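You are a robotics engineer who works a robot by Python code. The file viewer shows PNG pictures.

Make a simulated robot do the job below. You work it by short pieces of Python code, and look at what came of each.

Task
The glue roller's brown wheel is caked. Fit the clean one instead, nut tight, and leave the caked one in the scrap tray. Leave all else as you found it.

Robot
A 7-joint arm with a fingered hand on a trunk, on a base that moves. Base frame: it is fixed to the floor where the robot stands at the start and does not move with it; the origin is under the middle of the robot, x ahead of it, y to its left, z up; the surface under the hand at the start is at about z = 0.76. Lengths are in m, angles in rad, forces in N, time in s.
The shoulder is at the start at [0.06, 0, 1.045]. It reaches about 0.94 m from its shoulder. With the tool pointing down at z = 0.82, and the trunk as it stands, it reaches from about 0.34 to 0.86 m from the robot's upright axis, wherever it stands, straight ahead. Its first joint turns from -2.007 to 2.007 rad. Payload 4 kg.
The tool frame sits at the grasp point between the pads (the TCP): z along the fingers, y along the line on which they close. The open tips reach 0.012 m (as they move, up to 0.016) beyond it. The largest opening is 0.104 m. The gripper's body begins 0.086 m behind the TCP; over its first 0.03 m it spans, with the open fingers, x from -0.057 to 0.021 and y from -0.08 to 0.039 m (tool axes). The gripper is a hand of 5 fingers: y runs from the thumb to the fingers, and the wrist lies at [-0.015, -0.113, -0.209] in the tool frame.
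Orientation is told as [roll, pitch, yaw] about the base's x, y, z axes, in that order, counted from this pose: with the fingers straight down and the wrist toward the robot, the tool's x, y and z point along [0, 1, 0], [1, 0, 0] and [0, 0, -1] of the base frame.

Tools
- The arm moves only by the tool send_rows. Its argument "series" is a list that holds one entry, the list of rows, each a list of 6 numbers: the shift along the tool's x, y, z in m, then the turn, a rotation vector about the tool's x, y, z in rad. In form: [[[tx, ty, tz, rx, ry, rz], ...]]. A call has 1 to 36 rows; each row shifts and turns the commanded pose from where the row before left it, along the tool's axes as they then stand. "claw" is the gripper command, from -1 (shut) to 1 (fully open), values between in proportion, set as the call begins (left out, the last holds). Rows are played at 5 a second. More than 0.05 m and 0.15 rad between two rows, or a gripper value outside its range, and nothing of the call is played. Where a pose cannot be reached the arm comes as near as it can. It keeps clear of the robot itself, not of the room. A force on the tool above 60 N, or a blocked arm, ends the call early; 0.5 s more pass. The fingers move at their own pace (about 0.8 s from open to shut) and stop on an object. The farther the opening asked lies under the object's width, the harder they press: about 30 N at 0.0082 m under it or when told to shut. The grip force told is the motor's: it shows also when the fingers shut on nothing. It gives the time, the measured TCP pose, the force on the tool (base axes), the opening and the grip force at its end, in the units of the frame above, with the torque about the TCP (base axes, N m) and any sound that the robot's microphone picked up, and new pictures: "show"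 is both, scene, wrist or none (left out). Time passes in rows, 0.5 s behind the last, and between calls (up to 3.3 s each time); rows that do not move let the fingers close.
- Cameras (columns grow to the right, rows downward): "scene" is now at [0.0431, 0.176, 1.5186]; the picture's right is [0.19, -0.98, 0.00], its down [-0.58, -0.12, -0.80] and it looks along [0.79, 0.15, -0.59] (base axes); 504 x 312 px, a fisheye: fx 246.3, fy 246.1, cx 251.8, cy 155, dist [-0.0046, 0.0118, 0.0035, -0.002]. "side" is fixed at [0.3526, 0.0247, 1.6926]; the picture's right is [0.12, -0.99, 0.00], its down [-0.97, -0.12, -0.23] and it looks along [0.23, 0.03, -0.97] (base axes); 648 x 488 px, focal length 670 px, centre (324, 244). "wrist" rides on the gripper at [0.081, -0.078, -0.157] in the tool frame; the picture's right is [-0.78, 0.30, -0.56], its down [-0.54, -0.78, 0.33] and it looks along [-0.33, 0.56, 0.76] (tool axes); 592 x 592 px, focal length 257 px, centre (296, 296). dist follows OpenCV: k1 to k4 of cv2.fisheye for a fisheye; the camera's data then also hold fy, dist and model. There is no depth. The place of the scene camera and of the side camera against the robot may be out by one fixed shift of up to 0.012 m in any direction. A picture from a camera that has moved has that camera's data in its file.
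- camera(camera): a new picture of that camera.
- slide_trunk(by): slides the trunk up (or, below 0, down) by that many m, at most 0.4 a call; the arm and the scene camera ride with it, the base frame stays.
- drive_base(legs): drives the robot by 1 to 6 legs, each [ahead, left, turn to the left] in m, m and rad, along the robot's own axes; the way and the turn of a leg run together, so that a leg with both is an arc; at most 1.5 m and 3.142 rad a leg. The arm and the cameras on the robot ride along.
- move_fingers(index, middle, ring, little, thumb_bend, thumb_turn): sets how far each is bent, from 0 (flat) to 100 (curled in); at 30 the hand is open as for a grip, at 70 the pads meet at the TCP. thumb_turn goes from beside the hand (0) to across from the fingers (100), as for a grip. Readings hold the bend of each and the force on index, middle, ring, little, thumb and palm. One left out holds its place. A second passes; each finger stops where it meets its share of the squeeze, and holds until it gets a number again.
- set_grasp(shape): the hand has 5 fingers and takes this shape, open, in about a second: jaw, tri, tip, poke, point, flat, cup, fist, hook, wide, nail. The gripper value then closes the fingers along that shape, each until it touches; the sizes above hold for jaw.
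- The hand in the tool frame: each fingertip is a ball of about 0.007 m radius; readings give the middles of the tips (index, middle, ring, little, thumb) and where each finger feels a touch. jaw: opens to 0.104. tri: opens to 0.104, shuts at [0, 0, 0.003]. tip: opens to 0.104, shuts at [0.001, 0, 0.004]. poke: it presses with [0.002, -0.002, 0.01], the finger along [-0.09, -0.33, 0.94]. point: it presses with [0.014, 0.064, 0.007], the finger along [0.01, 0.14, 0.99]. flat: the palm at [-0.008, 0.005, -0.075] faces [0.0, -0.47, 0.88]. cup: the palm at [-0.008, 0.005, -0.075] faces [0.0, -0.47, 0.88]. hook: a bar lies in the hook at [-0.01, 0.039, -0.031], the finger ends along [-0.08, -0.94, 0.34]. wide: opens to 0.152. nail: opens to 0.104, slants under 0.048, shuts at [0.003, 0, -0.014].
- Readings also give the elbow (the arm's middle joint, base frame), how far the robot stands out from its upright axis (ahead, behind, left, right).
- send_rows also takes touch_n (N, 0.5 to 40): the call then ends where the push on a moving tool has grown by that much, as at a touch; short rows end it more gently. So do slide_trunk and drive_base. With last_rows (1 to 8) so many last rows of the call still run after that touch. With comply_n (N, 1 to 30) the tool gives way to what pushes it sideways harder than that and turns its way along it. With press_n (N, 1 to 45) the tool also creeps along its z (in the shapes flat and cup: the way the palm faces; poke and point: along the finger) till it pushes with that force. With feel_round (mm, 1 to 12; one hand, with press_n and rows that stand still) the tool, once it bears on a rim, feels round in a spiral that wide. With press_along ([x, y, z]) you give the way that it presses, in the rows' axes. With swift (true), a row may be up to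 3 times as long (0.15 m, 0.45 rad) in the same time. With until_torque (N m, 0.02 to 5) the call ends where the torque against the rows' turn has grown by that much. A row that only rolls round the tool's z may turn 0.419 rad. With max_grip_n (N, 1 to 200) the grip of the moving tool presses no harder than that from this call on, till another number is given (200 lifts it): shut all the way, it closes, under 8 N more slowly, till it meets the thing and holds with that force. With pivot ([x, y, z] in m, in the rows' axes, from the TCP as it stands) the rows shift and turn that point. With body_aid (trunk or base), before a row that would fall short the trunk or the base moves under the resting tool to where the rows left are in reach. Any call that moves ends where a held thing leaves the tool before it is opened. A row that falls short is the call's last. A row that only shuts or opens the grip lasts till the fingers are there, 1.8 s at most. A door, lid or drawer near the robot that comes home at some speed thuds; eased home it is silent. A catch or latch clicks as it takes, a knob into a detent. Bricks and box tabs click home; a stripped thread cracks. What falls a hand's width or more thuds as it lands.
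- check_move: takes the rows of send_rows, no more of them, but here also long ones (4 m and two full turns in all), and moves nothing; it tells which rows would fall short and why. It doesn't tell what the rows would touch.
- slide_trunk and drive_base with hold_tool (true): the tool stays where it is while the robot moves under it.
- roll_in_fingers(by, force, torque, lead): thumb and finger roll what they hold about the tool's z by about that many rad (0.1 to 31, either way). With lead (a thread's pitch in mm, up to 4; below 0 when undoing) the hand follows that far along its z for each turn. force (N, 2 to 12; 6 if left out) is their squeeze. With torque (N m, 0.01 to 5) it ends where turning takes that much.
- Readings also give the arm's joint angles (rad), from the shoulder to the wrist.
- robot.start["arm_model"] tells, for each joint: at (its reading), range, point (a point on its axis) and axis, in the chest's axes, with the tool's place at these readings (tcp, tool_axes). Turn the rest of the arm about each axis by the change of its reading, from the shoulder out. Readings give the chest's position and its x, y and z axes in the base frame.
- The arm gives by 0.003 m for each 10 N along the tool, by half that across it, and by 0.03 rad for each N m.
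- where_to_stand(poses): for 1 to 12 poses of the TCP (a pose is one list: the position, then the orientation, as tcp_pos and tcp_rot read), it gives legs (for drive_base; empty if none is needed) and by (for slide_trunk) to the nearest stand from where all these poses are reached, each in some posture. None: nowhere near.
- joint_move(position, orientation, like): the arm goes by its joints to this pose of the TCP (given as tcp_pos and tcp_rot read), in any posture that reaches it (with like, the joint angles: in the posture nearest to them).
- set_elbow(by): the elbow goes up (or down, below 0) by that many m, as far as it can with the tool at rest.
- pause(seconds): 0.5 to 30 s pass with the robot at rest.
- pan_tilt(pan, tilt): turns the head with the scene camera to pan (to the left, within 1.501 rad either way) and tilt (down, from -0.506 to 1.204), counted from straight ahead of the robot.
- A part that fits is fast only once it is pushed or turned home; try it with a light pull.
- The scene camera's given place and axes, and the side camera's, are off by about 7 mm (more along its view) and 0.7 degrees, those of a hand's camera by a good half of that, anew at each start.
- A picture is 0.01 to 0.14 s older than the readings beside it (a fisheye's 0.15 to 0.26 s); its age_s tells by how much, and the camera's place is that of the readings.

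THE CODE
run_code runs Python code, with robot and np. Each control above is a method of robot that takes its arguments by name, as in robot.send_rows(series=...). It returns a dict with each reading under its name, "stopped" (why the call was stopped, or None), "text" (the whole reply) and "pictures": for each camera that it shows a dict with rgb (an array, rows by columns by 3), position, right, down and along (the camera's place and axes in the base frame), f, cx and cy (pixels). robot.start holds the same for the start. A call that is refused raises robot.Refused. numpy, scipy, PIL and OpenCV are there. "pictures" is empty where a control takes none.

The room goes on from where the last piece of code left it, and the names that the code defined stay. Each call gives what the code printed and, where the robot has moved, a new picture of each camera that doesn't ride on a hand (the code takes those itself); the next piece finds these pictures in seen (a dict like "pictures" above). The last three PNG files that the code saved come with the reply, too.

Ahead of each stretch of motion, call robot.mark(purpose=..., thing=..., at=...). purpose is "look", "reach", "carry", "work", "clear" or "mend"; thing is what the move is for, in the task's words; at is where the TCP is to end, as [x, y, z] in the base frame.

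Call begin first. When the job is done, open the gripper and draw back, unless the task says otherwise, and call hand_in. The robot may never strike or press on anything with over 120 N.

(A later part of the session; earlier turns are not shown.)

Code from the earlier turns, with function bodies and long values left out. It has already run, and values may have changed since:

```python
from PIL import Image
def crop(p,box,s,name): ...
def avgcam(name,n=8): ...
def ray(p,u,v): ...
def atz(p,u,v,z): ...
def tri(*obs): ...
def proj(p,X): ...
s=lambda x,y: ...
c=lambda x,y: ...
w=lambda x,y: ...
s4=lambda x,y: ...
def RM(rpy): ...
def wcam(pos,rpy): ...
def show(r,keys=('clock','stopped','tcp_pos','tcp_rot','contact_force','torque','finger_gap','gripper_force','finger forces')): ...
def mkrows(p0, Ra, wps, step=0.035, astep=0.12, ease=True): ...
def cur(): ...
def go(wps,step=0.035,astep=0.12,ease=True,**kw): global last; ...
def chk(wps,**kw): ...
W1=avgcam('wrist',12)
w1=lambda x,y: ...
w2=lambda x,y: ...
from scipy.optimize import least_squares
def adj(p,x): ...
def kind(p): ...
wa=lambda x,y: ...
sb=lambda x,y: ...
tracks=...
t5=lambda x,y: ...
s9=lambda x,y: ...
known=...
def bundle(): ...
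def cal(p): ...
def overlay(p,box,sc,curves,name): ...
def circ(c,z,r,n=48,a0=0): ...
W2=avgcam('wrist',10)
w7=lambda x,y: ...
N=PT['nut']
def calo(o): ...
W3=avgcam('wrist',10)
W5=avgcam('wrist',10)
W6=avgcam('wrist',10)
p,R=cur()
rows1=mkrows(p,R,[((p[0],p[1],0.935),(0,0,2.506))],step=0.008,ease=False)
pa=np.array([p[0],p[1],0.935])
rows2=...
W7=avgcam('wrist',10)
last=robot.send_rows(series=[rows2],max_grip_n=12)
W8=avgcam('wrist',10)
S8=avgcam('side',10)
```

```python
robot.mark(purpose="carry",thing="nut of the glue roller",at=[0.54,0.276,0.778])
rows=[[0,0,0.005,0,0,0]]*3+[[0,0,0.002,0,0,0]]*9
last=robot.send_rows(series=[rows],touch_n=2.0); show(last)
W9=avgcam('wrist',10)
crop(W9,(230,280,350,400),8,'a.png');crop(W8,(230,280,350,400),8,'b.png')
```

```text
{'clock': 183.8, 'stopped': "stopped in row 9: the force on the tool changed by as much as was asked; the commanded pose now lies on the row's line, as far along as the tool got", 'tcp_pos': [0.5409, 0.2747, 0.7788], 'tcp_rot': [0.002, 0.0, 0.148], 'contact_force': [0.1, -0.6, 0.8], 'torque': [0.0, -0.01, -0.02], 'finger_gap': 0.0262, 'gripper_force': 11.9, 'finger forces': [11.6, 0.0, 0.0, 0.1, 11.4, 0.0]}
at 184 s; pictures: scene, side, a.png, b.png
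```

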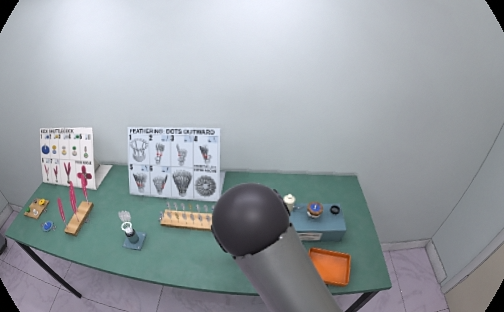

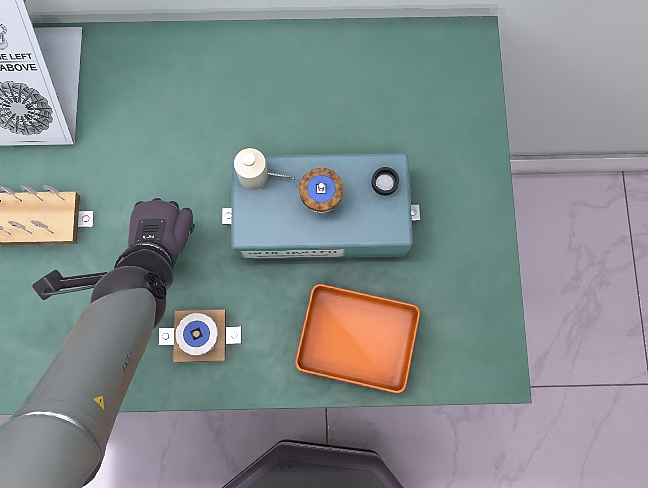

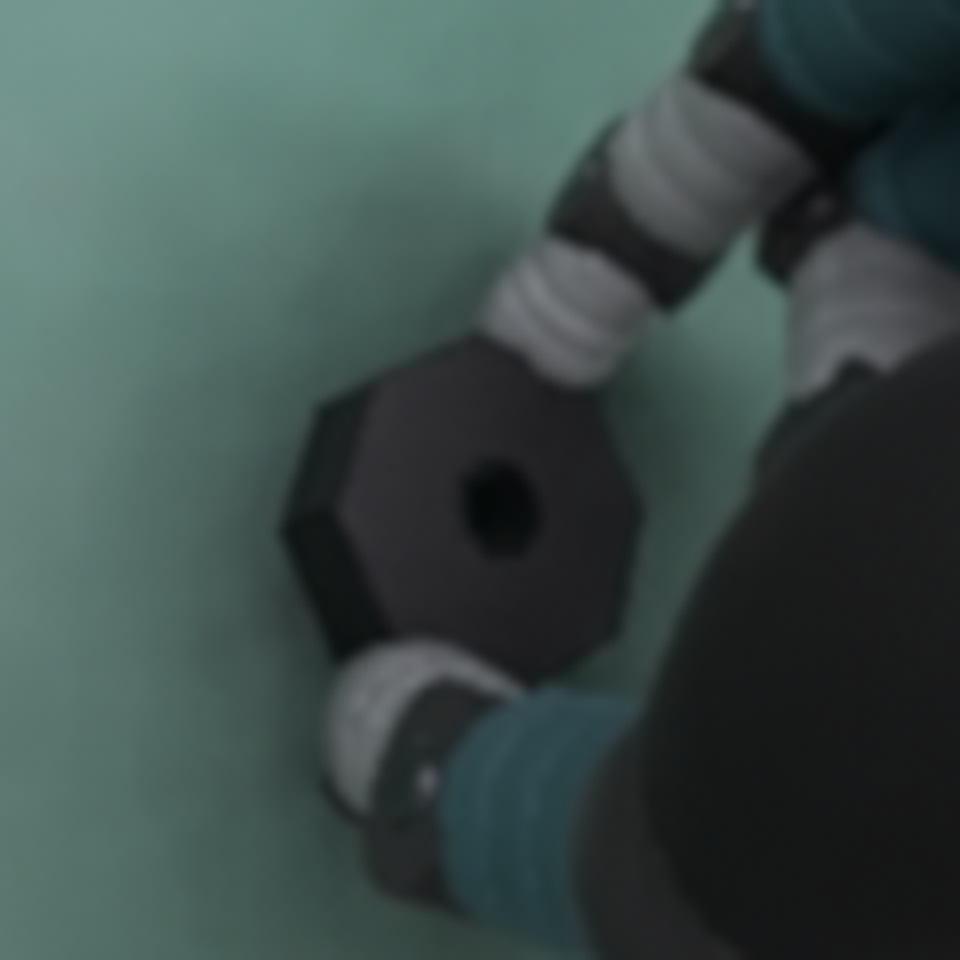

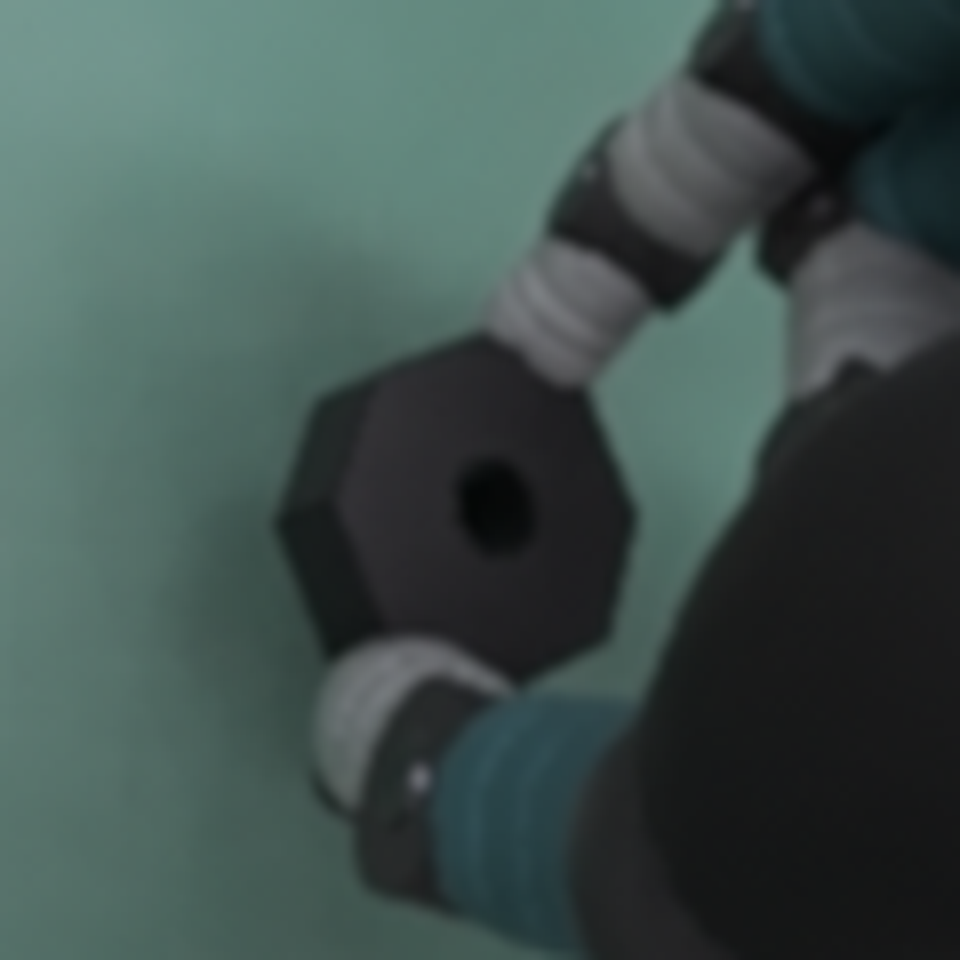

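```python
NUTPOSE=(np.array(last['tcp_pos']),np.array(last['tcp_rot']))
robot.mark(purpose="clear",thing="nut of the glue roller",at=[0.541,0.275,0.80])
last=robot.send_rows(series=[[[0,0,0,0,0,0]]*2+[[0,0,-0.008,0,0,0],[0,0,-0.014,0,0,0]]],claw=-0.1); show(last)
W10=avgcam('wrist',10)
robot.mark(purpose="reach",thing="caked brown wheel",at=[0.6126,0.0627,0.925])
go([((0.543,0.262,0.88),(0,0,0.15)),((0.572,0.16,0.948),(0,0,0.15)),((0.6126,0.0627,0.925),(0,0,0.15))],claw=0.6)
last=robot.set_grasp(shape='tri'); show(last); print(last['fingertips'])
W11=avgcam('wrist',10); S11=avgcam('side',10)
crop(W10,(200,280,340,420),7,'b.png')
cv=[(circ(N,0.883,0.028),'yellow'),(circ(N,0.883,0.0175),'cyan'),(circ(N,0.883,0.0085,4,0.137+np.pi/4),'red')]
overlay(W11,(210,270,350,410),8,cv,'a.png')
```

```text
{'clock': 185.9, 'stopped': None, 'tcp_pos': [0.5388, 0.2743, 0.8017], 'tcp_rot': [0.002, 0.0, 0.148], 'contact_force': [0.3, -0.8, 1.0], 'torque': [-0.02, -0.02, 0.01], 'finger_gap': 0.047, 'gripper_force': 0.0, 'finger forces': [0.0, 0.0, 0.0, 0.1, 0.0, 0.1]}
{'clock': 188.7, 'stopped': None, 'tcp_pos': [0.6124, 0.0633, 0.9247], 'tcp_rot': [0.002, 0.002, 0.148], 'contact_force': [-0.1, -0.5, 0.3], 'torque': [0.0, -0.01, 0.0], 'finger_gap': 0.0857, 'gripper_force': 0.1, 'finger forces': [0.0, 0.0, 0.1, 0.0, 0.0, 0.1]}
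{'clock': 189.6, 'stopped': None, 'tcp_pos': [0.612, 0.0635, 0.9252], 'tcp_rot': [0.002, 0.0, 0.148], 'contact_force': [0.4, -0.2, 0.5], 'torque': [0.01, -0.02, 0.0], 'finger_gap': 0.0951, 'gripper_force': 0.0, 'finger forces': [0.1, 0.1, 0.1, 0.1, 0.0, 0.0]}
[[0.0076, 0.0553, 0.0045], [-0.0092, 0.0558, 0.0039], [-0.0252, -0.0075, -0.0559], [-0.0364, -0.0076, -0.0615], [-0.0001, -0.059, 0.002]]
at 192 s; pictures: scene, side, b.png, a.png
```

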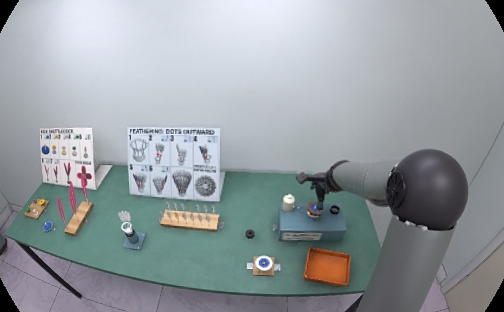

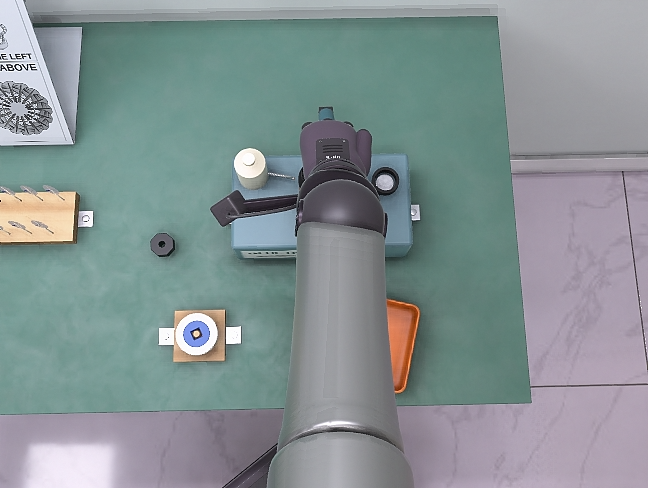

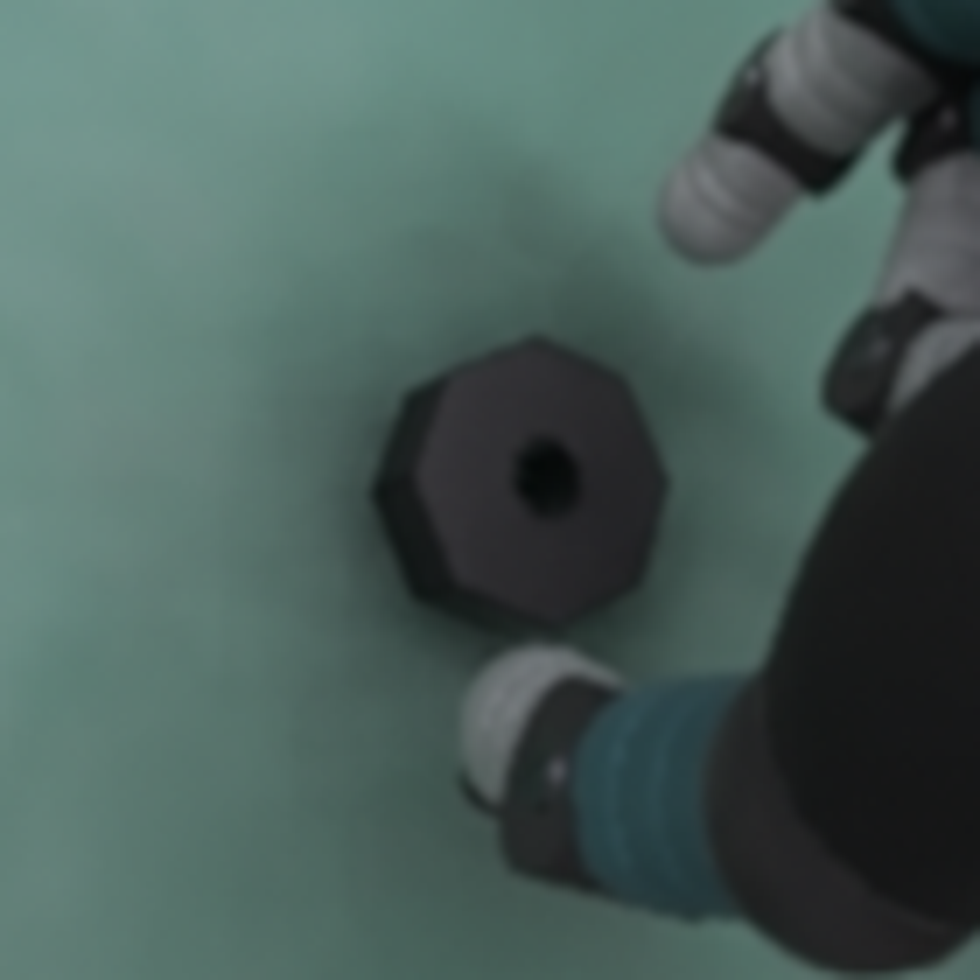

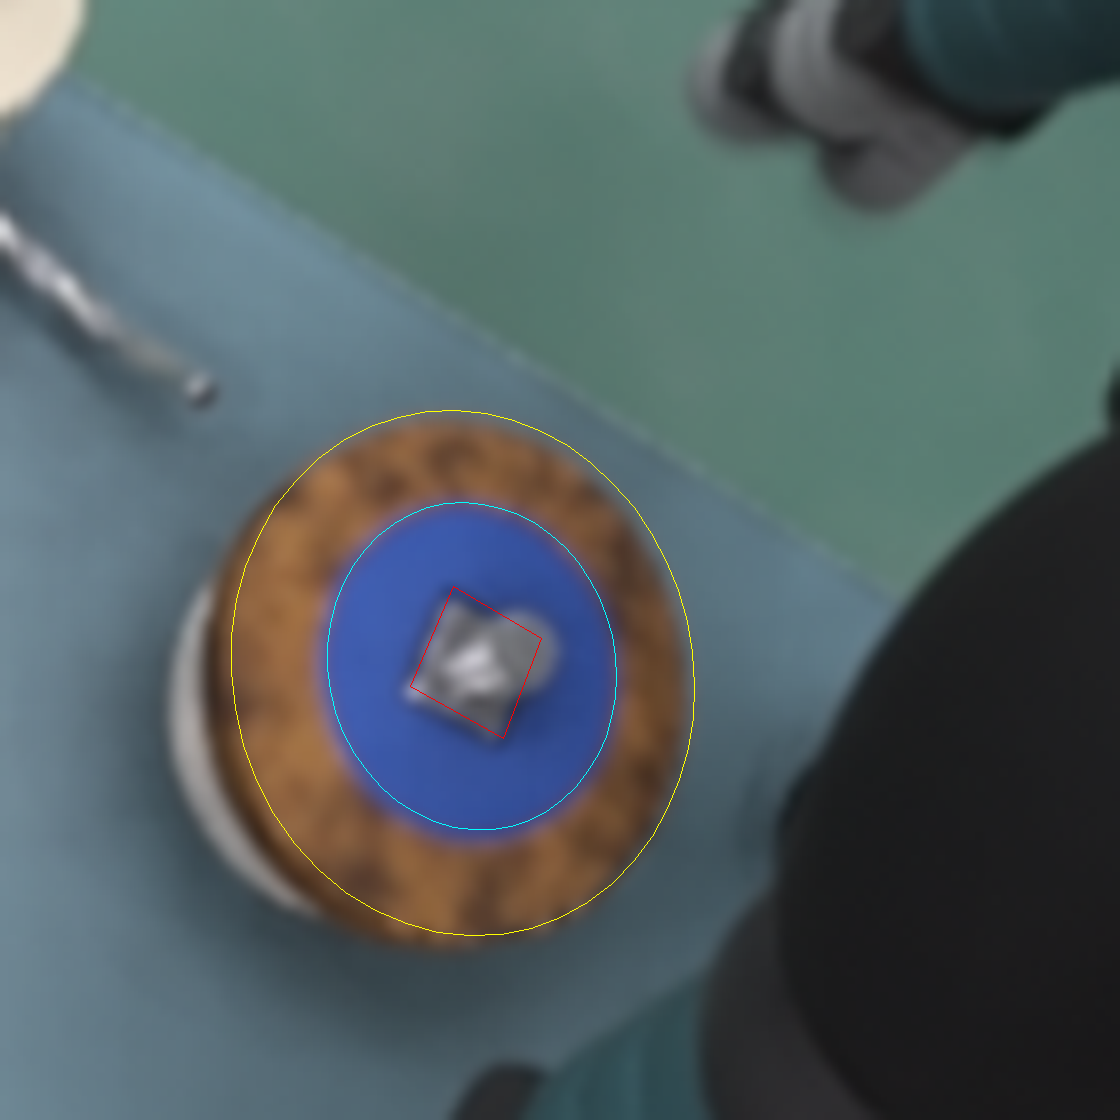

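```python
from scipy.ndimage import map_coordinates, gaussian_filter
def edgepts(p,C,r,feat,n=72,dr=0.004,ok=None):
    # radial search for the half-way crossing of feat across a horizontal circle
    q=cal(p); im=p['rgb'].astype(float); F=feat(im); out=[]
    rs=np.linspace(r-dr,r+dr,33)
    for a in np.linspace(0,2*np.pi,n,endpoint=False):
        uv=np.array([proj(q,[C[0]+x*np.cos(a),C[1]+x*np.sin(a),C[2]]) for x in rs])
        v=map_coordinates(F,[uv[:,1],uv[:,0]],order=1)
        ci=np.array([map_coordinates(im[...,k],[uv[:4,1],uv[:4,0]],order=1).mean() for k in range(3)])
        co=np.array([map_coordinates(im[...,k],[uv[-4:,1],uv[-4:,0]],order=1).mean() for k in range(3)])
        if ok and not ok(ci,co): continue
        h=(v[:4].mean()+v[-4:].mean())/2; k=np.where((v[:-1]-h)*(v[1:]-h)<=0)[0]
        if len(k)!=1: continue
        k=k[0]; t=(h-v[k])/(v[k+1]-v[k]+1e-9); out.append(uv[k]+t*(uv[k+1]-uv[k]))
    return np.array(out)
bl=lambda im:im[...,2]-im[...,0]
okb=lambda ci,co: ci[2]-ci[0]>45 and co[0]-co[2]>18
E={}
for nm,pic in dict(W1=W1,W2=W2,W3=W3,W5=W5,W6=W6,W7=W7,W11=W11,S8=S8).items():
    e=edgepts(pic,[N[0],N[1],0.883],0.018,bl,ok=okb); E[nm]=(pic,e); print(nm,len(e))
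circles={'hub':dict(obs=[v for v in E.values() if len(v[1])>8],x0=[N[0],N[1],0.883,0.018])}
w8=lambda x,y:(W8,x/2-.5,y/2-.5)
tracks['st1'].append(w8(646,1033)); tracks['st2'].append(w8(485,978)); tracks['bot'].append(w8(1055,622)); tracks['poster'].append(w8(433,300))
tracks['noz'].append((W11,210+199/8-.5,270+387/8-.5))
tracks['nut'].append((W3,230+531/8-.5,270+572/8-.5))
def planehit(q,uv,z):
    d=((uv[:,:1]-q['cx'])/q['f'])*q['right']+((uv[:,1:]-q['cy'])/q['f'])*q['down']+q['along']
    t=(z-q['position'][2])/d[:,2]; return q['position']+d*t[:,None],t
def bundle2():
    names=list(tracks); cn=list(circles)
    pics=[]
    for n in names: pics+=[o[0] for o in tracks[n]]
    for n in cn: pics+=[o[0] for o in circles[n]['obs']]
    wp=[]
    for q in pics:
        if kind(q)=='wrist' and not any(q is z for z in wp): wp.append(q)
    a=12+3*len(names); b=a+4*len(cn)
    X0=np.concatenate([np.zeros(12)]+[tri(*tracks[n])[0] for n in names]+[circles[n]['x0'] for n in cn]+[np.zeros(6*len(wp))])
    def res(x):
        cache={}
        def cam(q):
            if id(q) not in cache:
                o=x[:6] if kind(q)=='side' else x[6:12]+sum(x[b+6*i:b+6*i+6] for i,z in enumerate(wp) if z is q)
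                cache[id(q)]=adj(q,o)
            return cache[id(q)]
        r=list(x[:3]/[0.008,0.008,0.012])+list(x[3:6]/0.008)+list(x[6:9]/[0.002,0.002,0.004])+list(x[9:12]/0.005)
        r+=list((x[b:].reshape(-1,6)/([0.0005]*3+[0.002]*3)).ravel())
        for i,n in enumerate(names):
            X=x[12+3*i:15+3*i]
            for c_,u,v in tracks[n]: r+=list((proj(cam(c_),X)-[u,v])/0.7)
        for X,(c_,u,v),sg in known: r+=list((proj(cam(c_),X)-[u,v])/sg)
        for i,n in enumerate(cn):
            C=x[a+4*i:a+4*i+4]
            for q,e in circles[n]['obs']:
                H,t=planehit(cam(q),e,C[2]); r+=list((np.hypot(H[:,0]-C[0],H[:,1]-C[1])-C[3])/t*q['f']/1.0)
        return np.array(r)
    f=least_squares(res,X0,loss='soft_l1',x_scale=0.01)
    return {'side':f.x[:6],'wrist':f.x[6:12]},{**{n:f.x[12+3*i:15+3*i].round(4) for i,n in enumerate(names)},**{n:f.x[a+4*i:a+4*i+4].round(4) for i,n in enumerate(cn)}},f
OFF,PT,f=bundle2(); print(OFF); print(PT)
def fitc(q,e,z):
    H,_=planehit(cal(q),e,z)
    g=least_squares(lambda c:np.hypot(H[:,0]-c[0],H[:,1]-c[1])-c[2],[H[:,0].mean(),H[:,1].mean(),0.02]); return g.x.round(4)
for nm,(q,e) in E.items():
    if len(e)>8: print(nm,fitc(q,e,PT['hub'][2]))
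Hh=PT['hub']
cv=[(circ(Hh,Hh[2],0.028),'yellow'),(circ(Hh,Hh[2]-0.008,0.028),'yellow'),(circ(Hh,Hh[2],Hh[3]),'cyan'),(circ(Hh,Hh[2]-0.015,0.024),'lime'),(circ(Hh,Hh[2]-0.025,0.024),'lime')]
overlay(W1,(245,265,315,335),16,cv,'a.png');overlay(W11,(210,270,350,410),8,cv,'b.png')
```

```text
W1 26
W2 24
W3 19
W5 12
W6 23
W7 45
W11 72
S8 72
{'side': array([-0.00845   ,  0.00073759, -0.0012384 ,  0.00226217,  0.00793844,
        0.00354895]), 'wrist': array([ 0.00288444,  0.00109688,  0.00183086, -0.00149267, -0.00781148,
        0.00837324])}
{'nut': array([0.6121, 0.0623, 0.9027]), 'noz': array([0.6296, 0.1008, 0.86  ]), 'bot': array([0.6349, 0.1563, 0.9015]), 'ring': array([ 0.6428, -0.0194,  0.8533]), 'fl': array([0.5345, 0.1698, 0.8349]), 'st1': array([0.4597, 0.1773, 0.7687]), 'st2': array([0.45  , 0.2466, 0.768 ]), 'st3': array([0.3911, 0.1676, 0.7697]), 'st4': array([0.3811, 0.2367, 0.7687]), 'clean': array([0.4201, 0.2073, 0.791 ]), 'tr1': array([0.5053, 0.0549, 0.7862]), 'tr2': array([ 0.49  , -0.0849,  0.7877]), 'tr3': array([ 0.3766, -0.0736,  0.7858]), 'tr4': array([0.3899, 0.0673, 0.791 ]), 'bolt': array([0.5943, 0.1934, 0.766 ]), 'bolt2': array([0.4267, 0.16  , 0.7644]), 'poster': array([0.675 , 0.4334, 0.767 ]), 'pbase': array([0.8673, 0.4622, 0.761 ]), 'hub': array([0.6122, 0.062 , 0.8839, 0.018 ])}
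W1 [0.6127 0.0614 0.0177]
W2 [0.613  0.0622 0.0187]
W3 [0.6116 0.063  0.0175]
W5 [0.6137 0.0622 0.0187]
W6 [0.6123 0.0618 0.0183]
W7 [0.6118 0.0631 0.0182]
W11 [0.6119 0.0621 0.018 ]
S8 [0.6121 0.0619 0.018 ]
at 192 s; pictures: a.png, b.png
```

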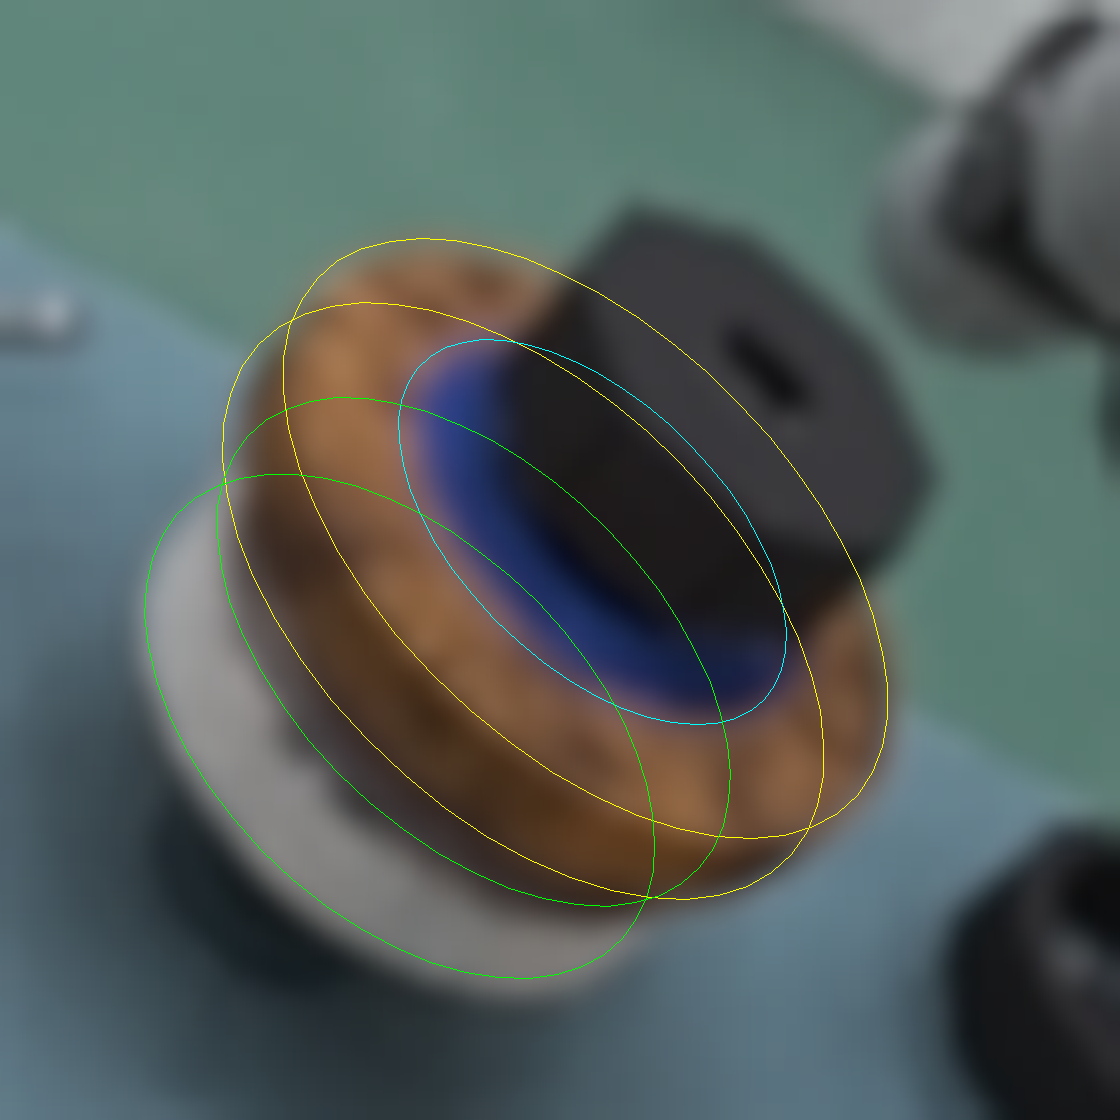

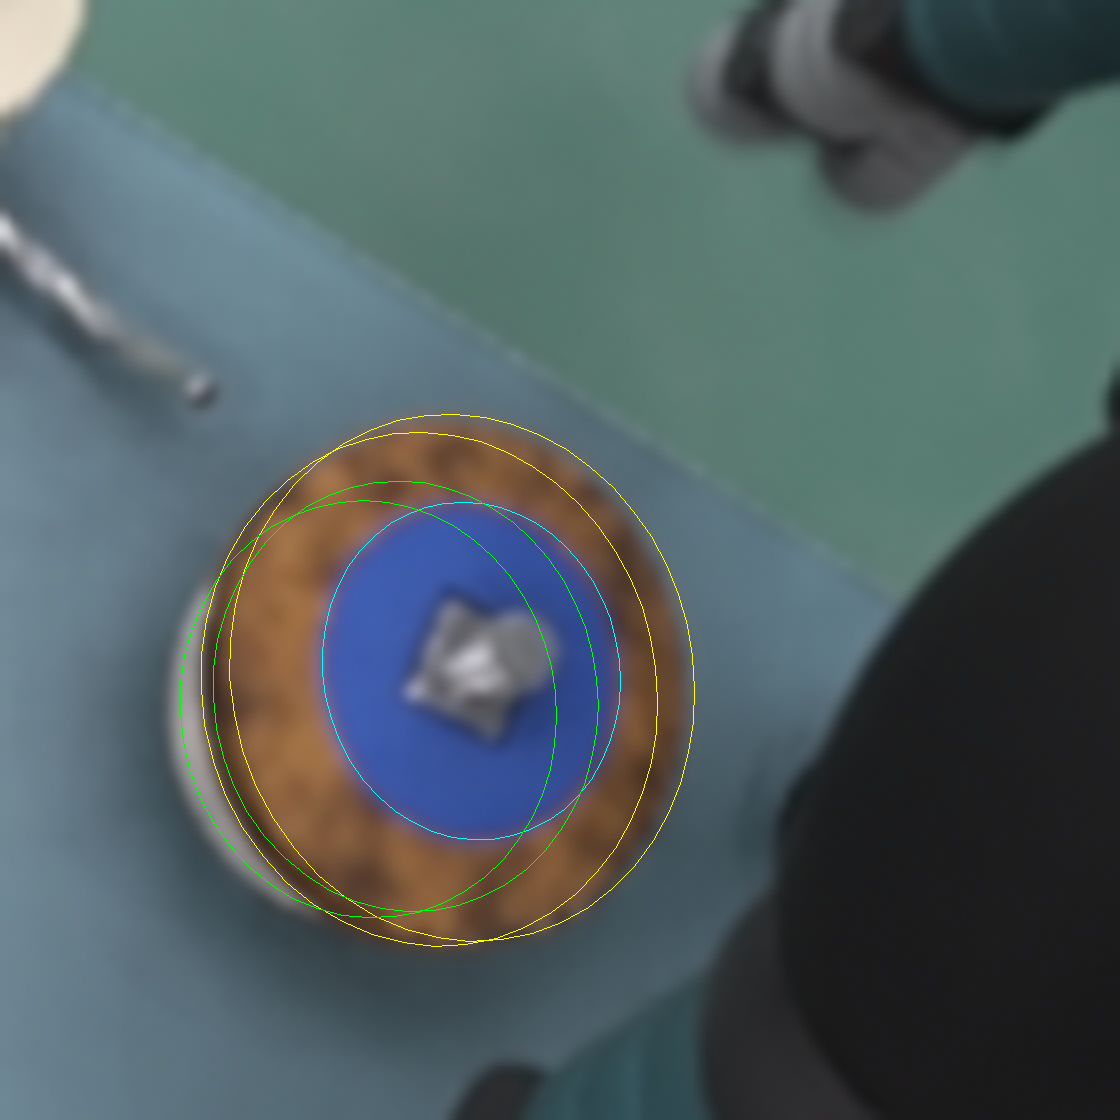

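```python
AX=np.array([0.6122,0.0620])
robot.mark(purpose="reach",thing="caked brown wheel",at=[0.6128,0.0624,0.8825])
go([((0.6128,0.0624,0.8825),(0,0,0.148))],claw=0.45,step=0.012); print(last['fingertips'])
W12=avgcam('wrist',8)
last=robot.send_rows(series=[[[0,0,0,0,0,0]]],claw=-1,max_grip_n=12); show(last); print(last['fingertips'],last.get('touch'))
W13=avgcam('wrist',8)
overlay(W13,(225,260,375,410),7,cv,'a.png')
```

```text
{'clock': 193.2, 'stopped': None, 'tcp_pos': [0.6136, 0.0623, 0.8827], 'tcp_rot': [0.002, 0.0, 0.148], 'contact_force': [-0.4, 0.0, 0.5], 'torque': [0.05, -0.04, 0.0], 'finger_gap': 0.0751, 'gripper_force': 0.1, 'finger forces': [0.1, 0.1, 0.0, 0.1, 0.0, 0.1]}
[[0.0084, 0.0443, 0.0043], [-0.0086, 0.0435, 0.0041], [-0.0251, -0.0074, -0.0545], [-0.0362, -0.0077, -0.0616], [-0.0007, -0.0445, 0.0029]]
{'clock': 194.8, 'stopped': None, 'tcp_pos': [0.6134, 0.0626, 0.8828], 'tcp_rot': [0.002, 0.0, 0.148], 'contact_force': [-0.1, -0.9, 0.6], 'torque': [-0.01, -0.01, 0.0], 'finger_gap': 0.0489, 'gripper_force': 12.1, 'finger forces': [2.7, 2.8, 0.0, 0.0, 5.4, 0.0]}
[[0.0089, 0.0289, 0.0039], [-0.0093, 0.03, 0.0036], [-0.0256, -0.0069, -0.0567], [-0.0374, -0.0082, -0.0616], [-0.0004, -0.036, 0.0027]] [[0.0066, 0.0238, 0.0038], [-0.0068, 0.0251, 0.0046], None, None, [-0.0008, -0.0304, 0.0034]]
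at 195 s; pictures: scene, side, a.png
```

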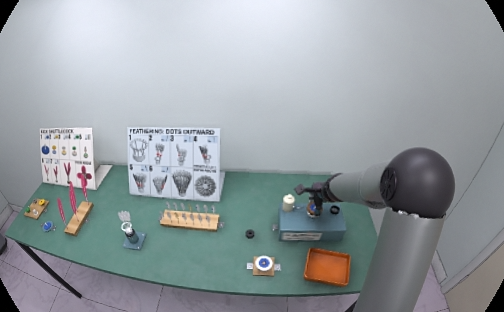

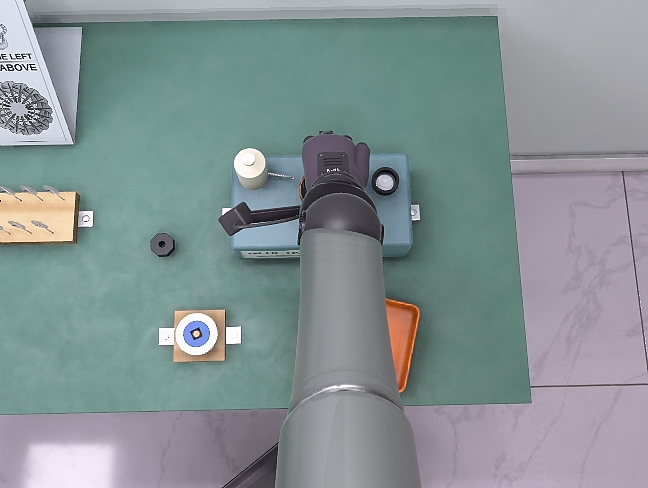

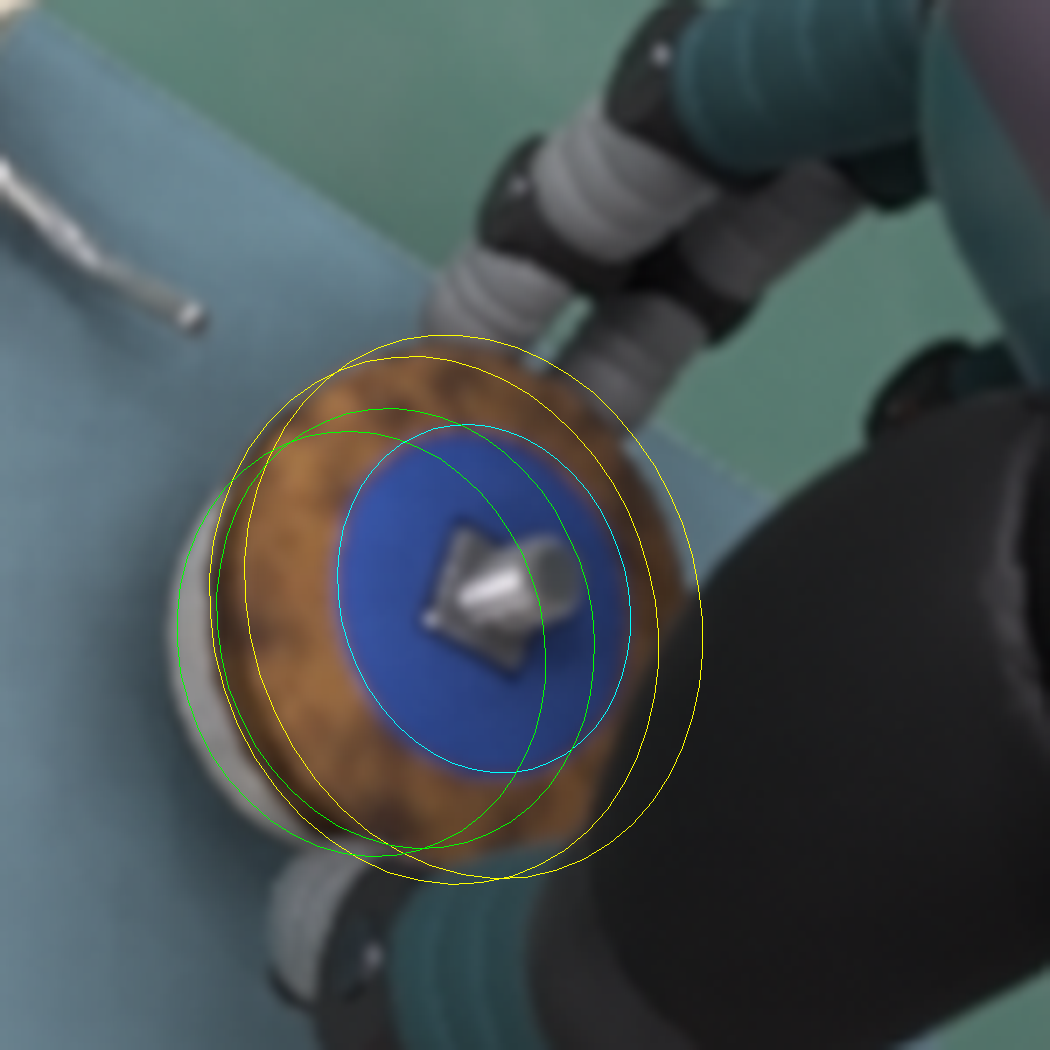

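```python
GRIP_OLD=dict(last)
robot.mark(purpose="carry",thing="caked brown wheel",at=[0.613,0.0625,0.925])
last=robot.send_rows(series=[[[0,0,-0.003,0,0,0]]+[[0,0,-0.005,0,0,0]]*8],touch_n=10); show(last); print(last['fingertips'],last.get('touch'))
W14=avgcam('wrist',8)
overlay(W14,(200,260,375,420),6,cv,'a.png')
```

```text
{'clock': 197.0, 'stopped': None, 'tcp_pos': [0.6148, 0.0633, 0.9242], 'tcp_rot': [0.002, 0.0, 0.148], 'contact_force': [0.5, -0.5, -0.4], 'torque': [0.01, 0.0, 0.0], 'finger_gap': 0.0463, 'gripper_force': 11.9, 'finger forces': [5.8, 6.0, 0.1, 0.0, 11.7, 0.0]}
[[0.0089, 0.0289, 0.0039], [-0.0087, 0.0303, 0.004], [-0.026, -0.005, -0.0662], [-0.0372, -0.0055, -0.0709], [-0.0005, -0.0349, 0.0031]] [[0.0078, 0.024, 0.0046], [-0.0069, 0.0249, 0.0039], None, None, [0.0, -0.0306, 0.0031]]
at 197 s; pictures: scene, side, a.png
```

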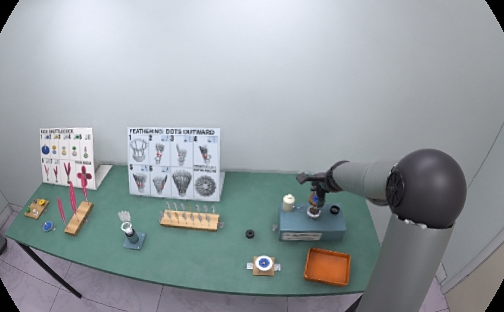

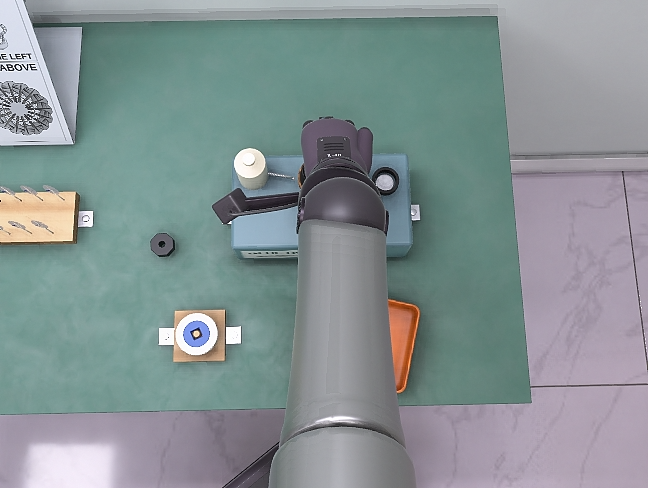

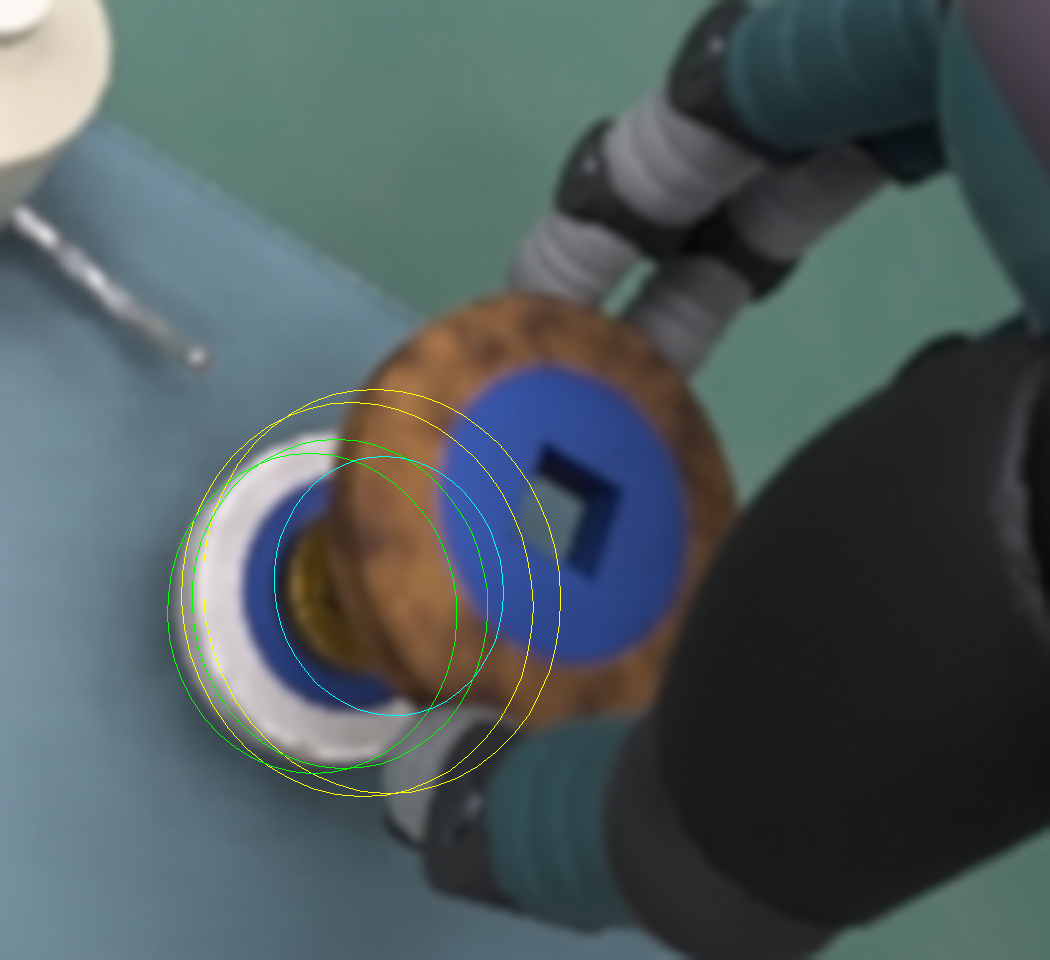

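```python
wps=[((0.53,0.025,0.915),(0,0,0.33)),((0.452,-0.005,0.855),(0,0,0.58)),((0.442,-0.008,0.797),(0,0,0.62))]
t=robot.check_move(series=[mkrows(*cur(),wps,step=0.028)])['text']; print(t)
if t.startswith('every row'):
    robot.mark(purpose="carry",thing="caked brown wheel",at=[0.442,-0.008,0.776])
    go(wps,step=0.028); print(last['joint angles'],last['elbow'])
    W15=avgcam('wrist',8); S15=avgcam('side',10); C15=avgcam('scene',10)
    Image.fromarray(W15['rgb']).resize((1184,1184),Image.LANCZOS).save('a.png')
    crop(S15,(291,160,351,220),18,'b.png'); crop(C15,(290,190,340,235),20,'c.png')
```

```text
every row is in reach
fingertips at the last pose, as now bent (base frame): [[0.46, 0.014, 0.793], [0.471, 0.001, 0.793], [0.453, -0.034, 0.863], [0.459, -0.043, 0.868], [0.414, -0.03, 0.794]]
{'clock': 199.9, 'stopped': None, 'tcp_pos': [0.4431, -0.0118, 0.7973], 'tcp_rot': [0.0, 0.003, 0.628], 'contact_force': [-0.2, -0.1, 0.3], 'torque': [-0.01, 0.0, 0.0], 'finger_gap': 0.0462, 'gripper_force': 12.1, 'finger forces': [6.1, 6.1, 0.0, 0.0, 12.2, 0.1]}
[1.021, 0.805, 0.834, 2.213, 0.056, -0.016, -1.148] [0.1937, -0.216, 1.2883]
at 200 s; pictures: scene, side, a.png, b.png, c.png
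```

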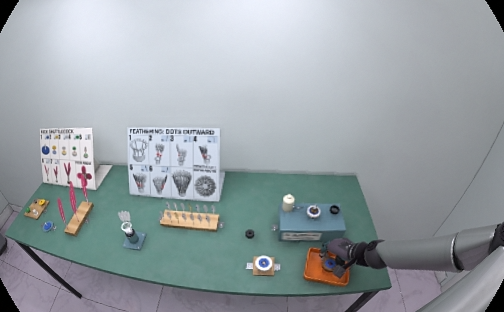

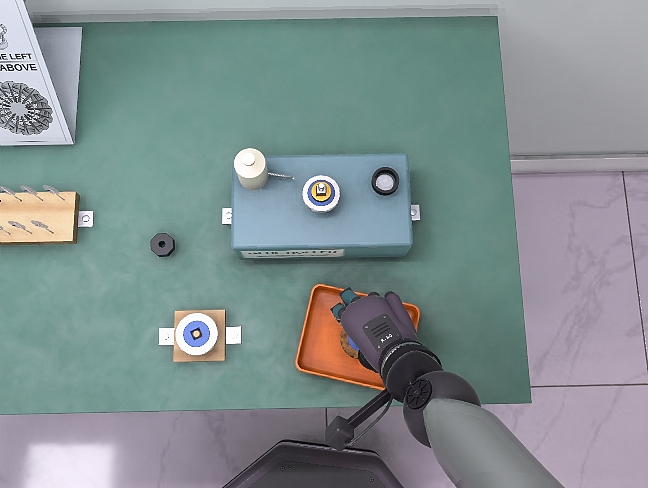

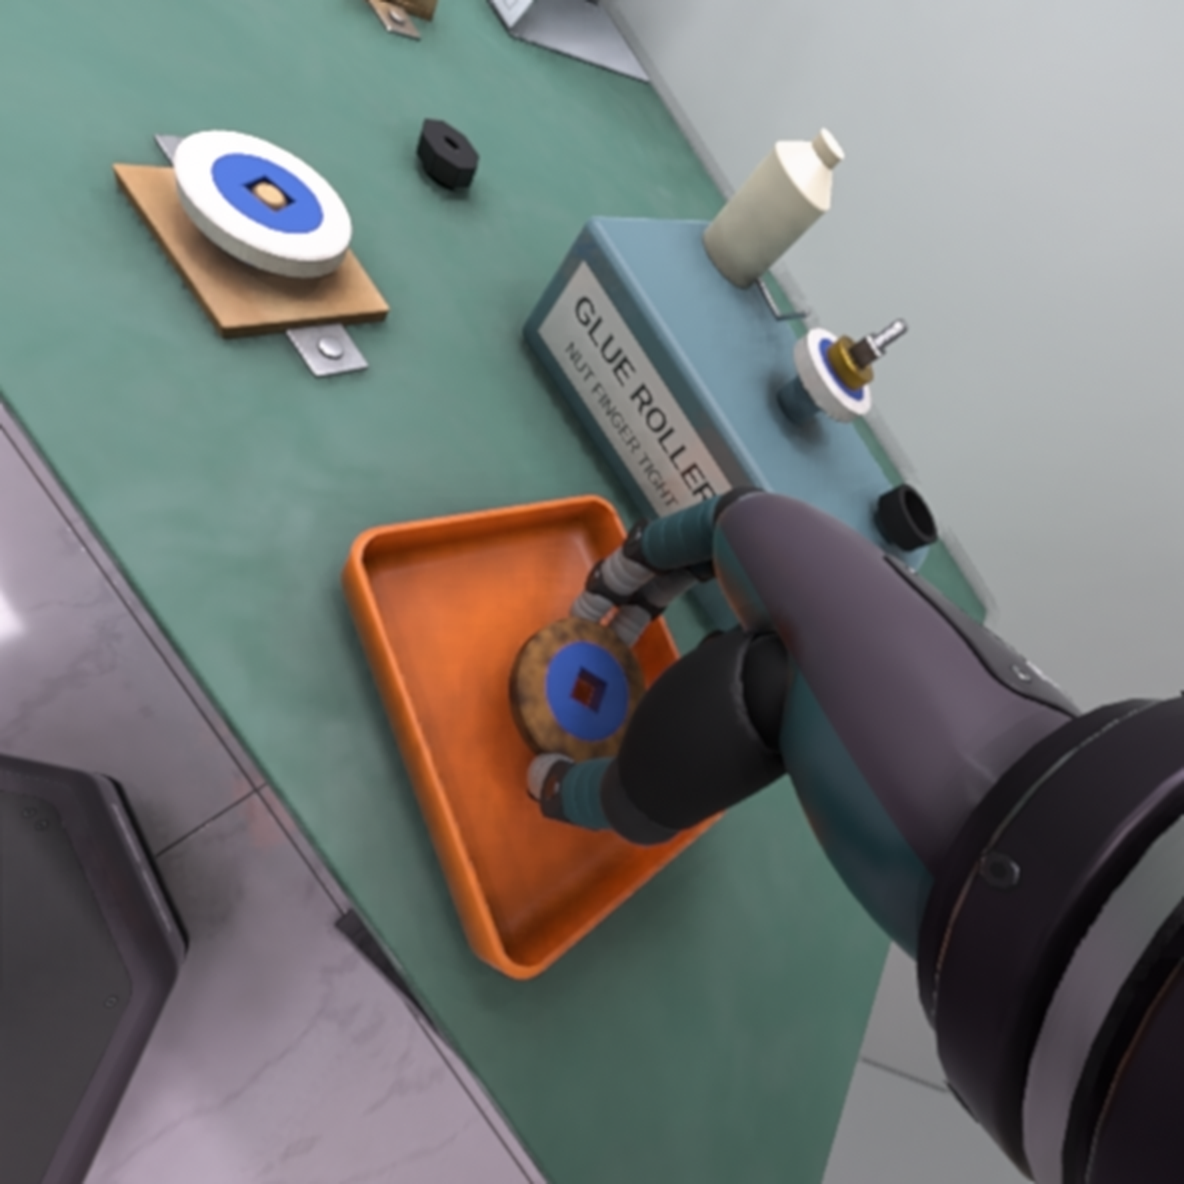

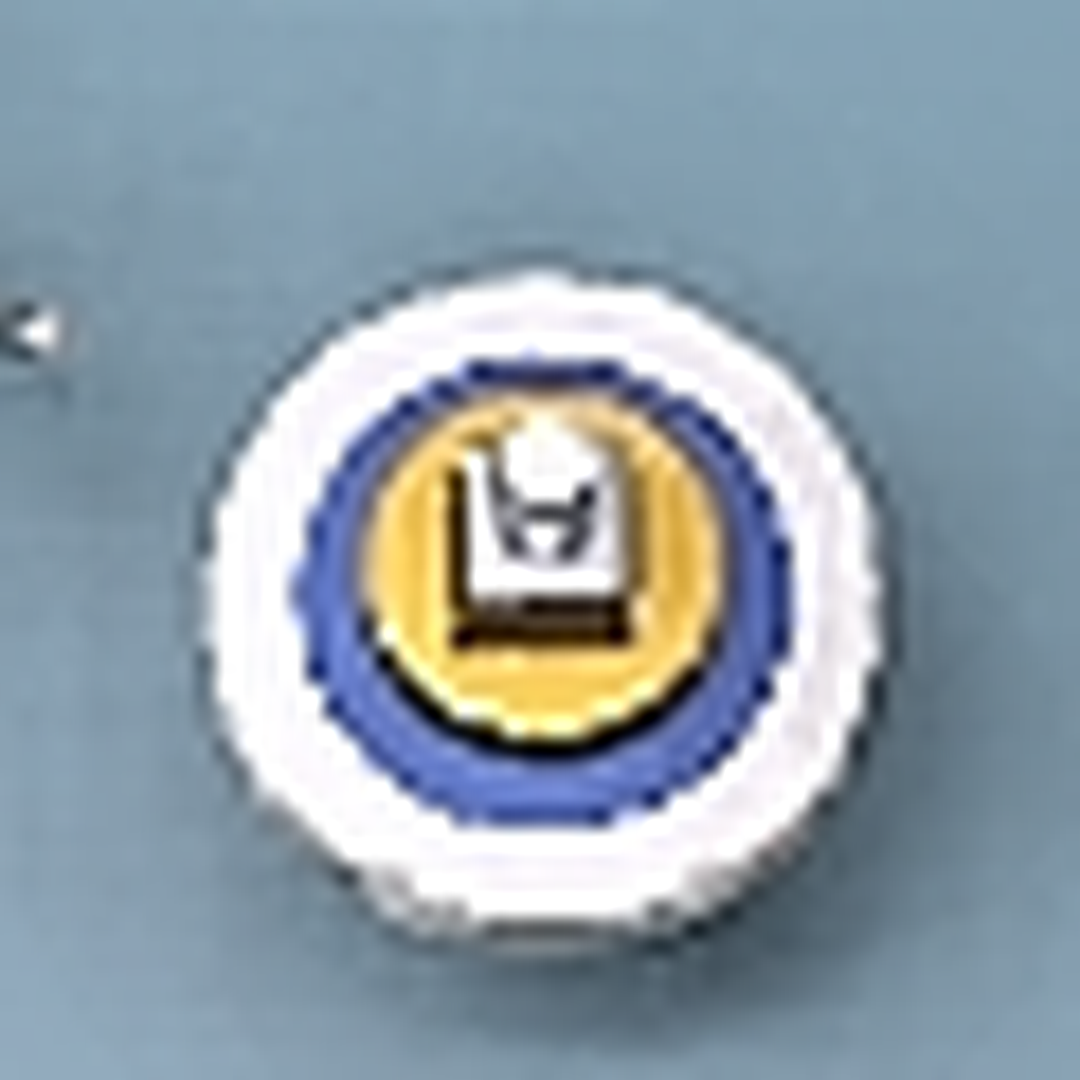

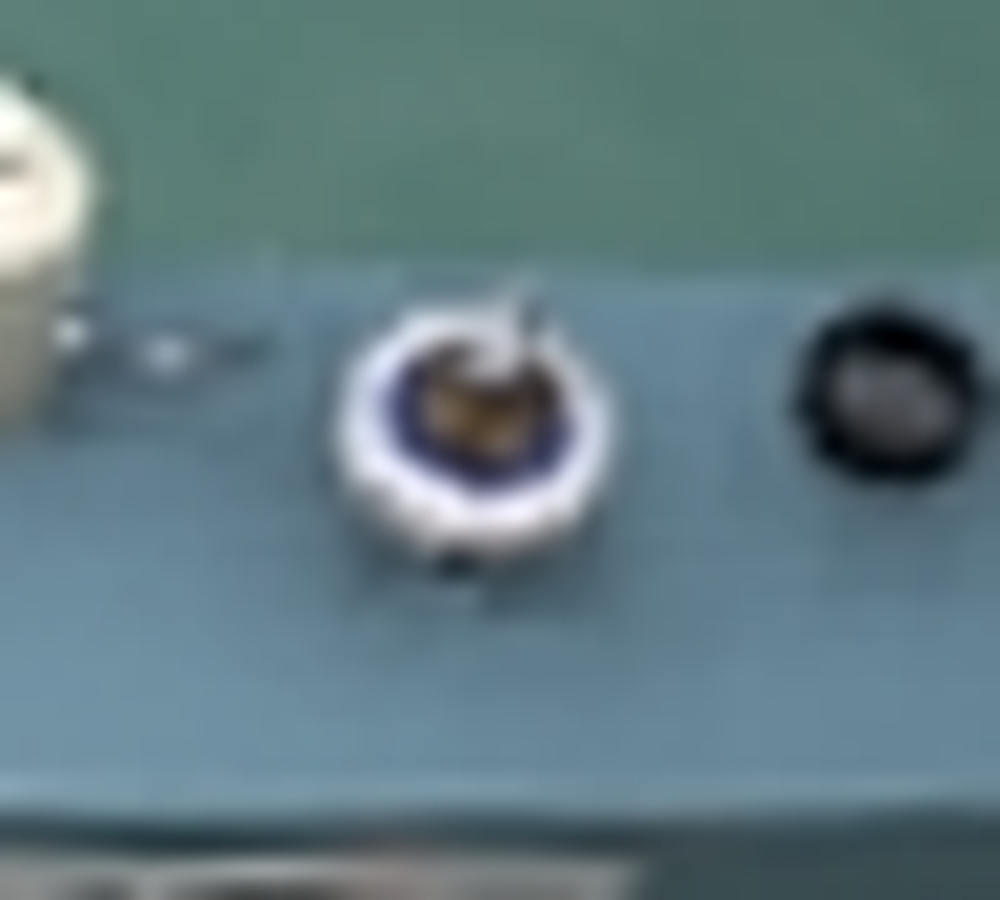

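```python
rows=[[0,0,0.005,0,0,0]]*3+[[0,0,0.002,0,0,0]]*7
last=robot.send_rows(series=[rows],touch_n=2.0); show(last); print(last.get('touch'))
W16=avgcam('wrist',8)
crop(W15,(70,50,200,180),8,'a.png'); crop(W15,(375,145,465,225),12,'b.png'); crop(W16,(170,230,400,500),4,'c.png')
```

```text
{'clock': 202.0, 'stopped': "stopped in row 8: the force on the tool changed by as much as was asked; the commanded pose now lies on the row's line, as far along as the tool got", 'tcp_pos': [0.4429, -0.0097, 0.7762], 'tcp_rot': [-0.001, 0.003, 0.628], 'contact_force': [-0.6, 0.9, 0.4], 'torque': [0.0, -0.01, 0.0], 'finger_gap': 0.0462, 'gripper_force': 12.1, 'finger forces': [6.0, 6.2, 0.0, 0.1, 12.1, 0.0]}
[[0.008, 0.0248, 0.004], [-0.0065, 0.0254, 0.0042], None, None, [0.0004, -0.0302, 0.0034]]
at 202 s; pictures: scene, side, a.png, b.png, c.png
```

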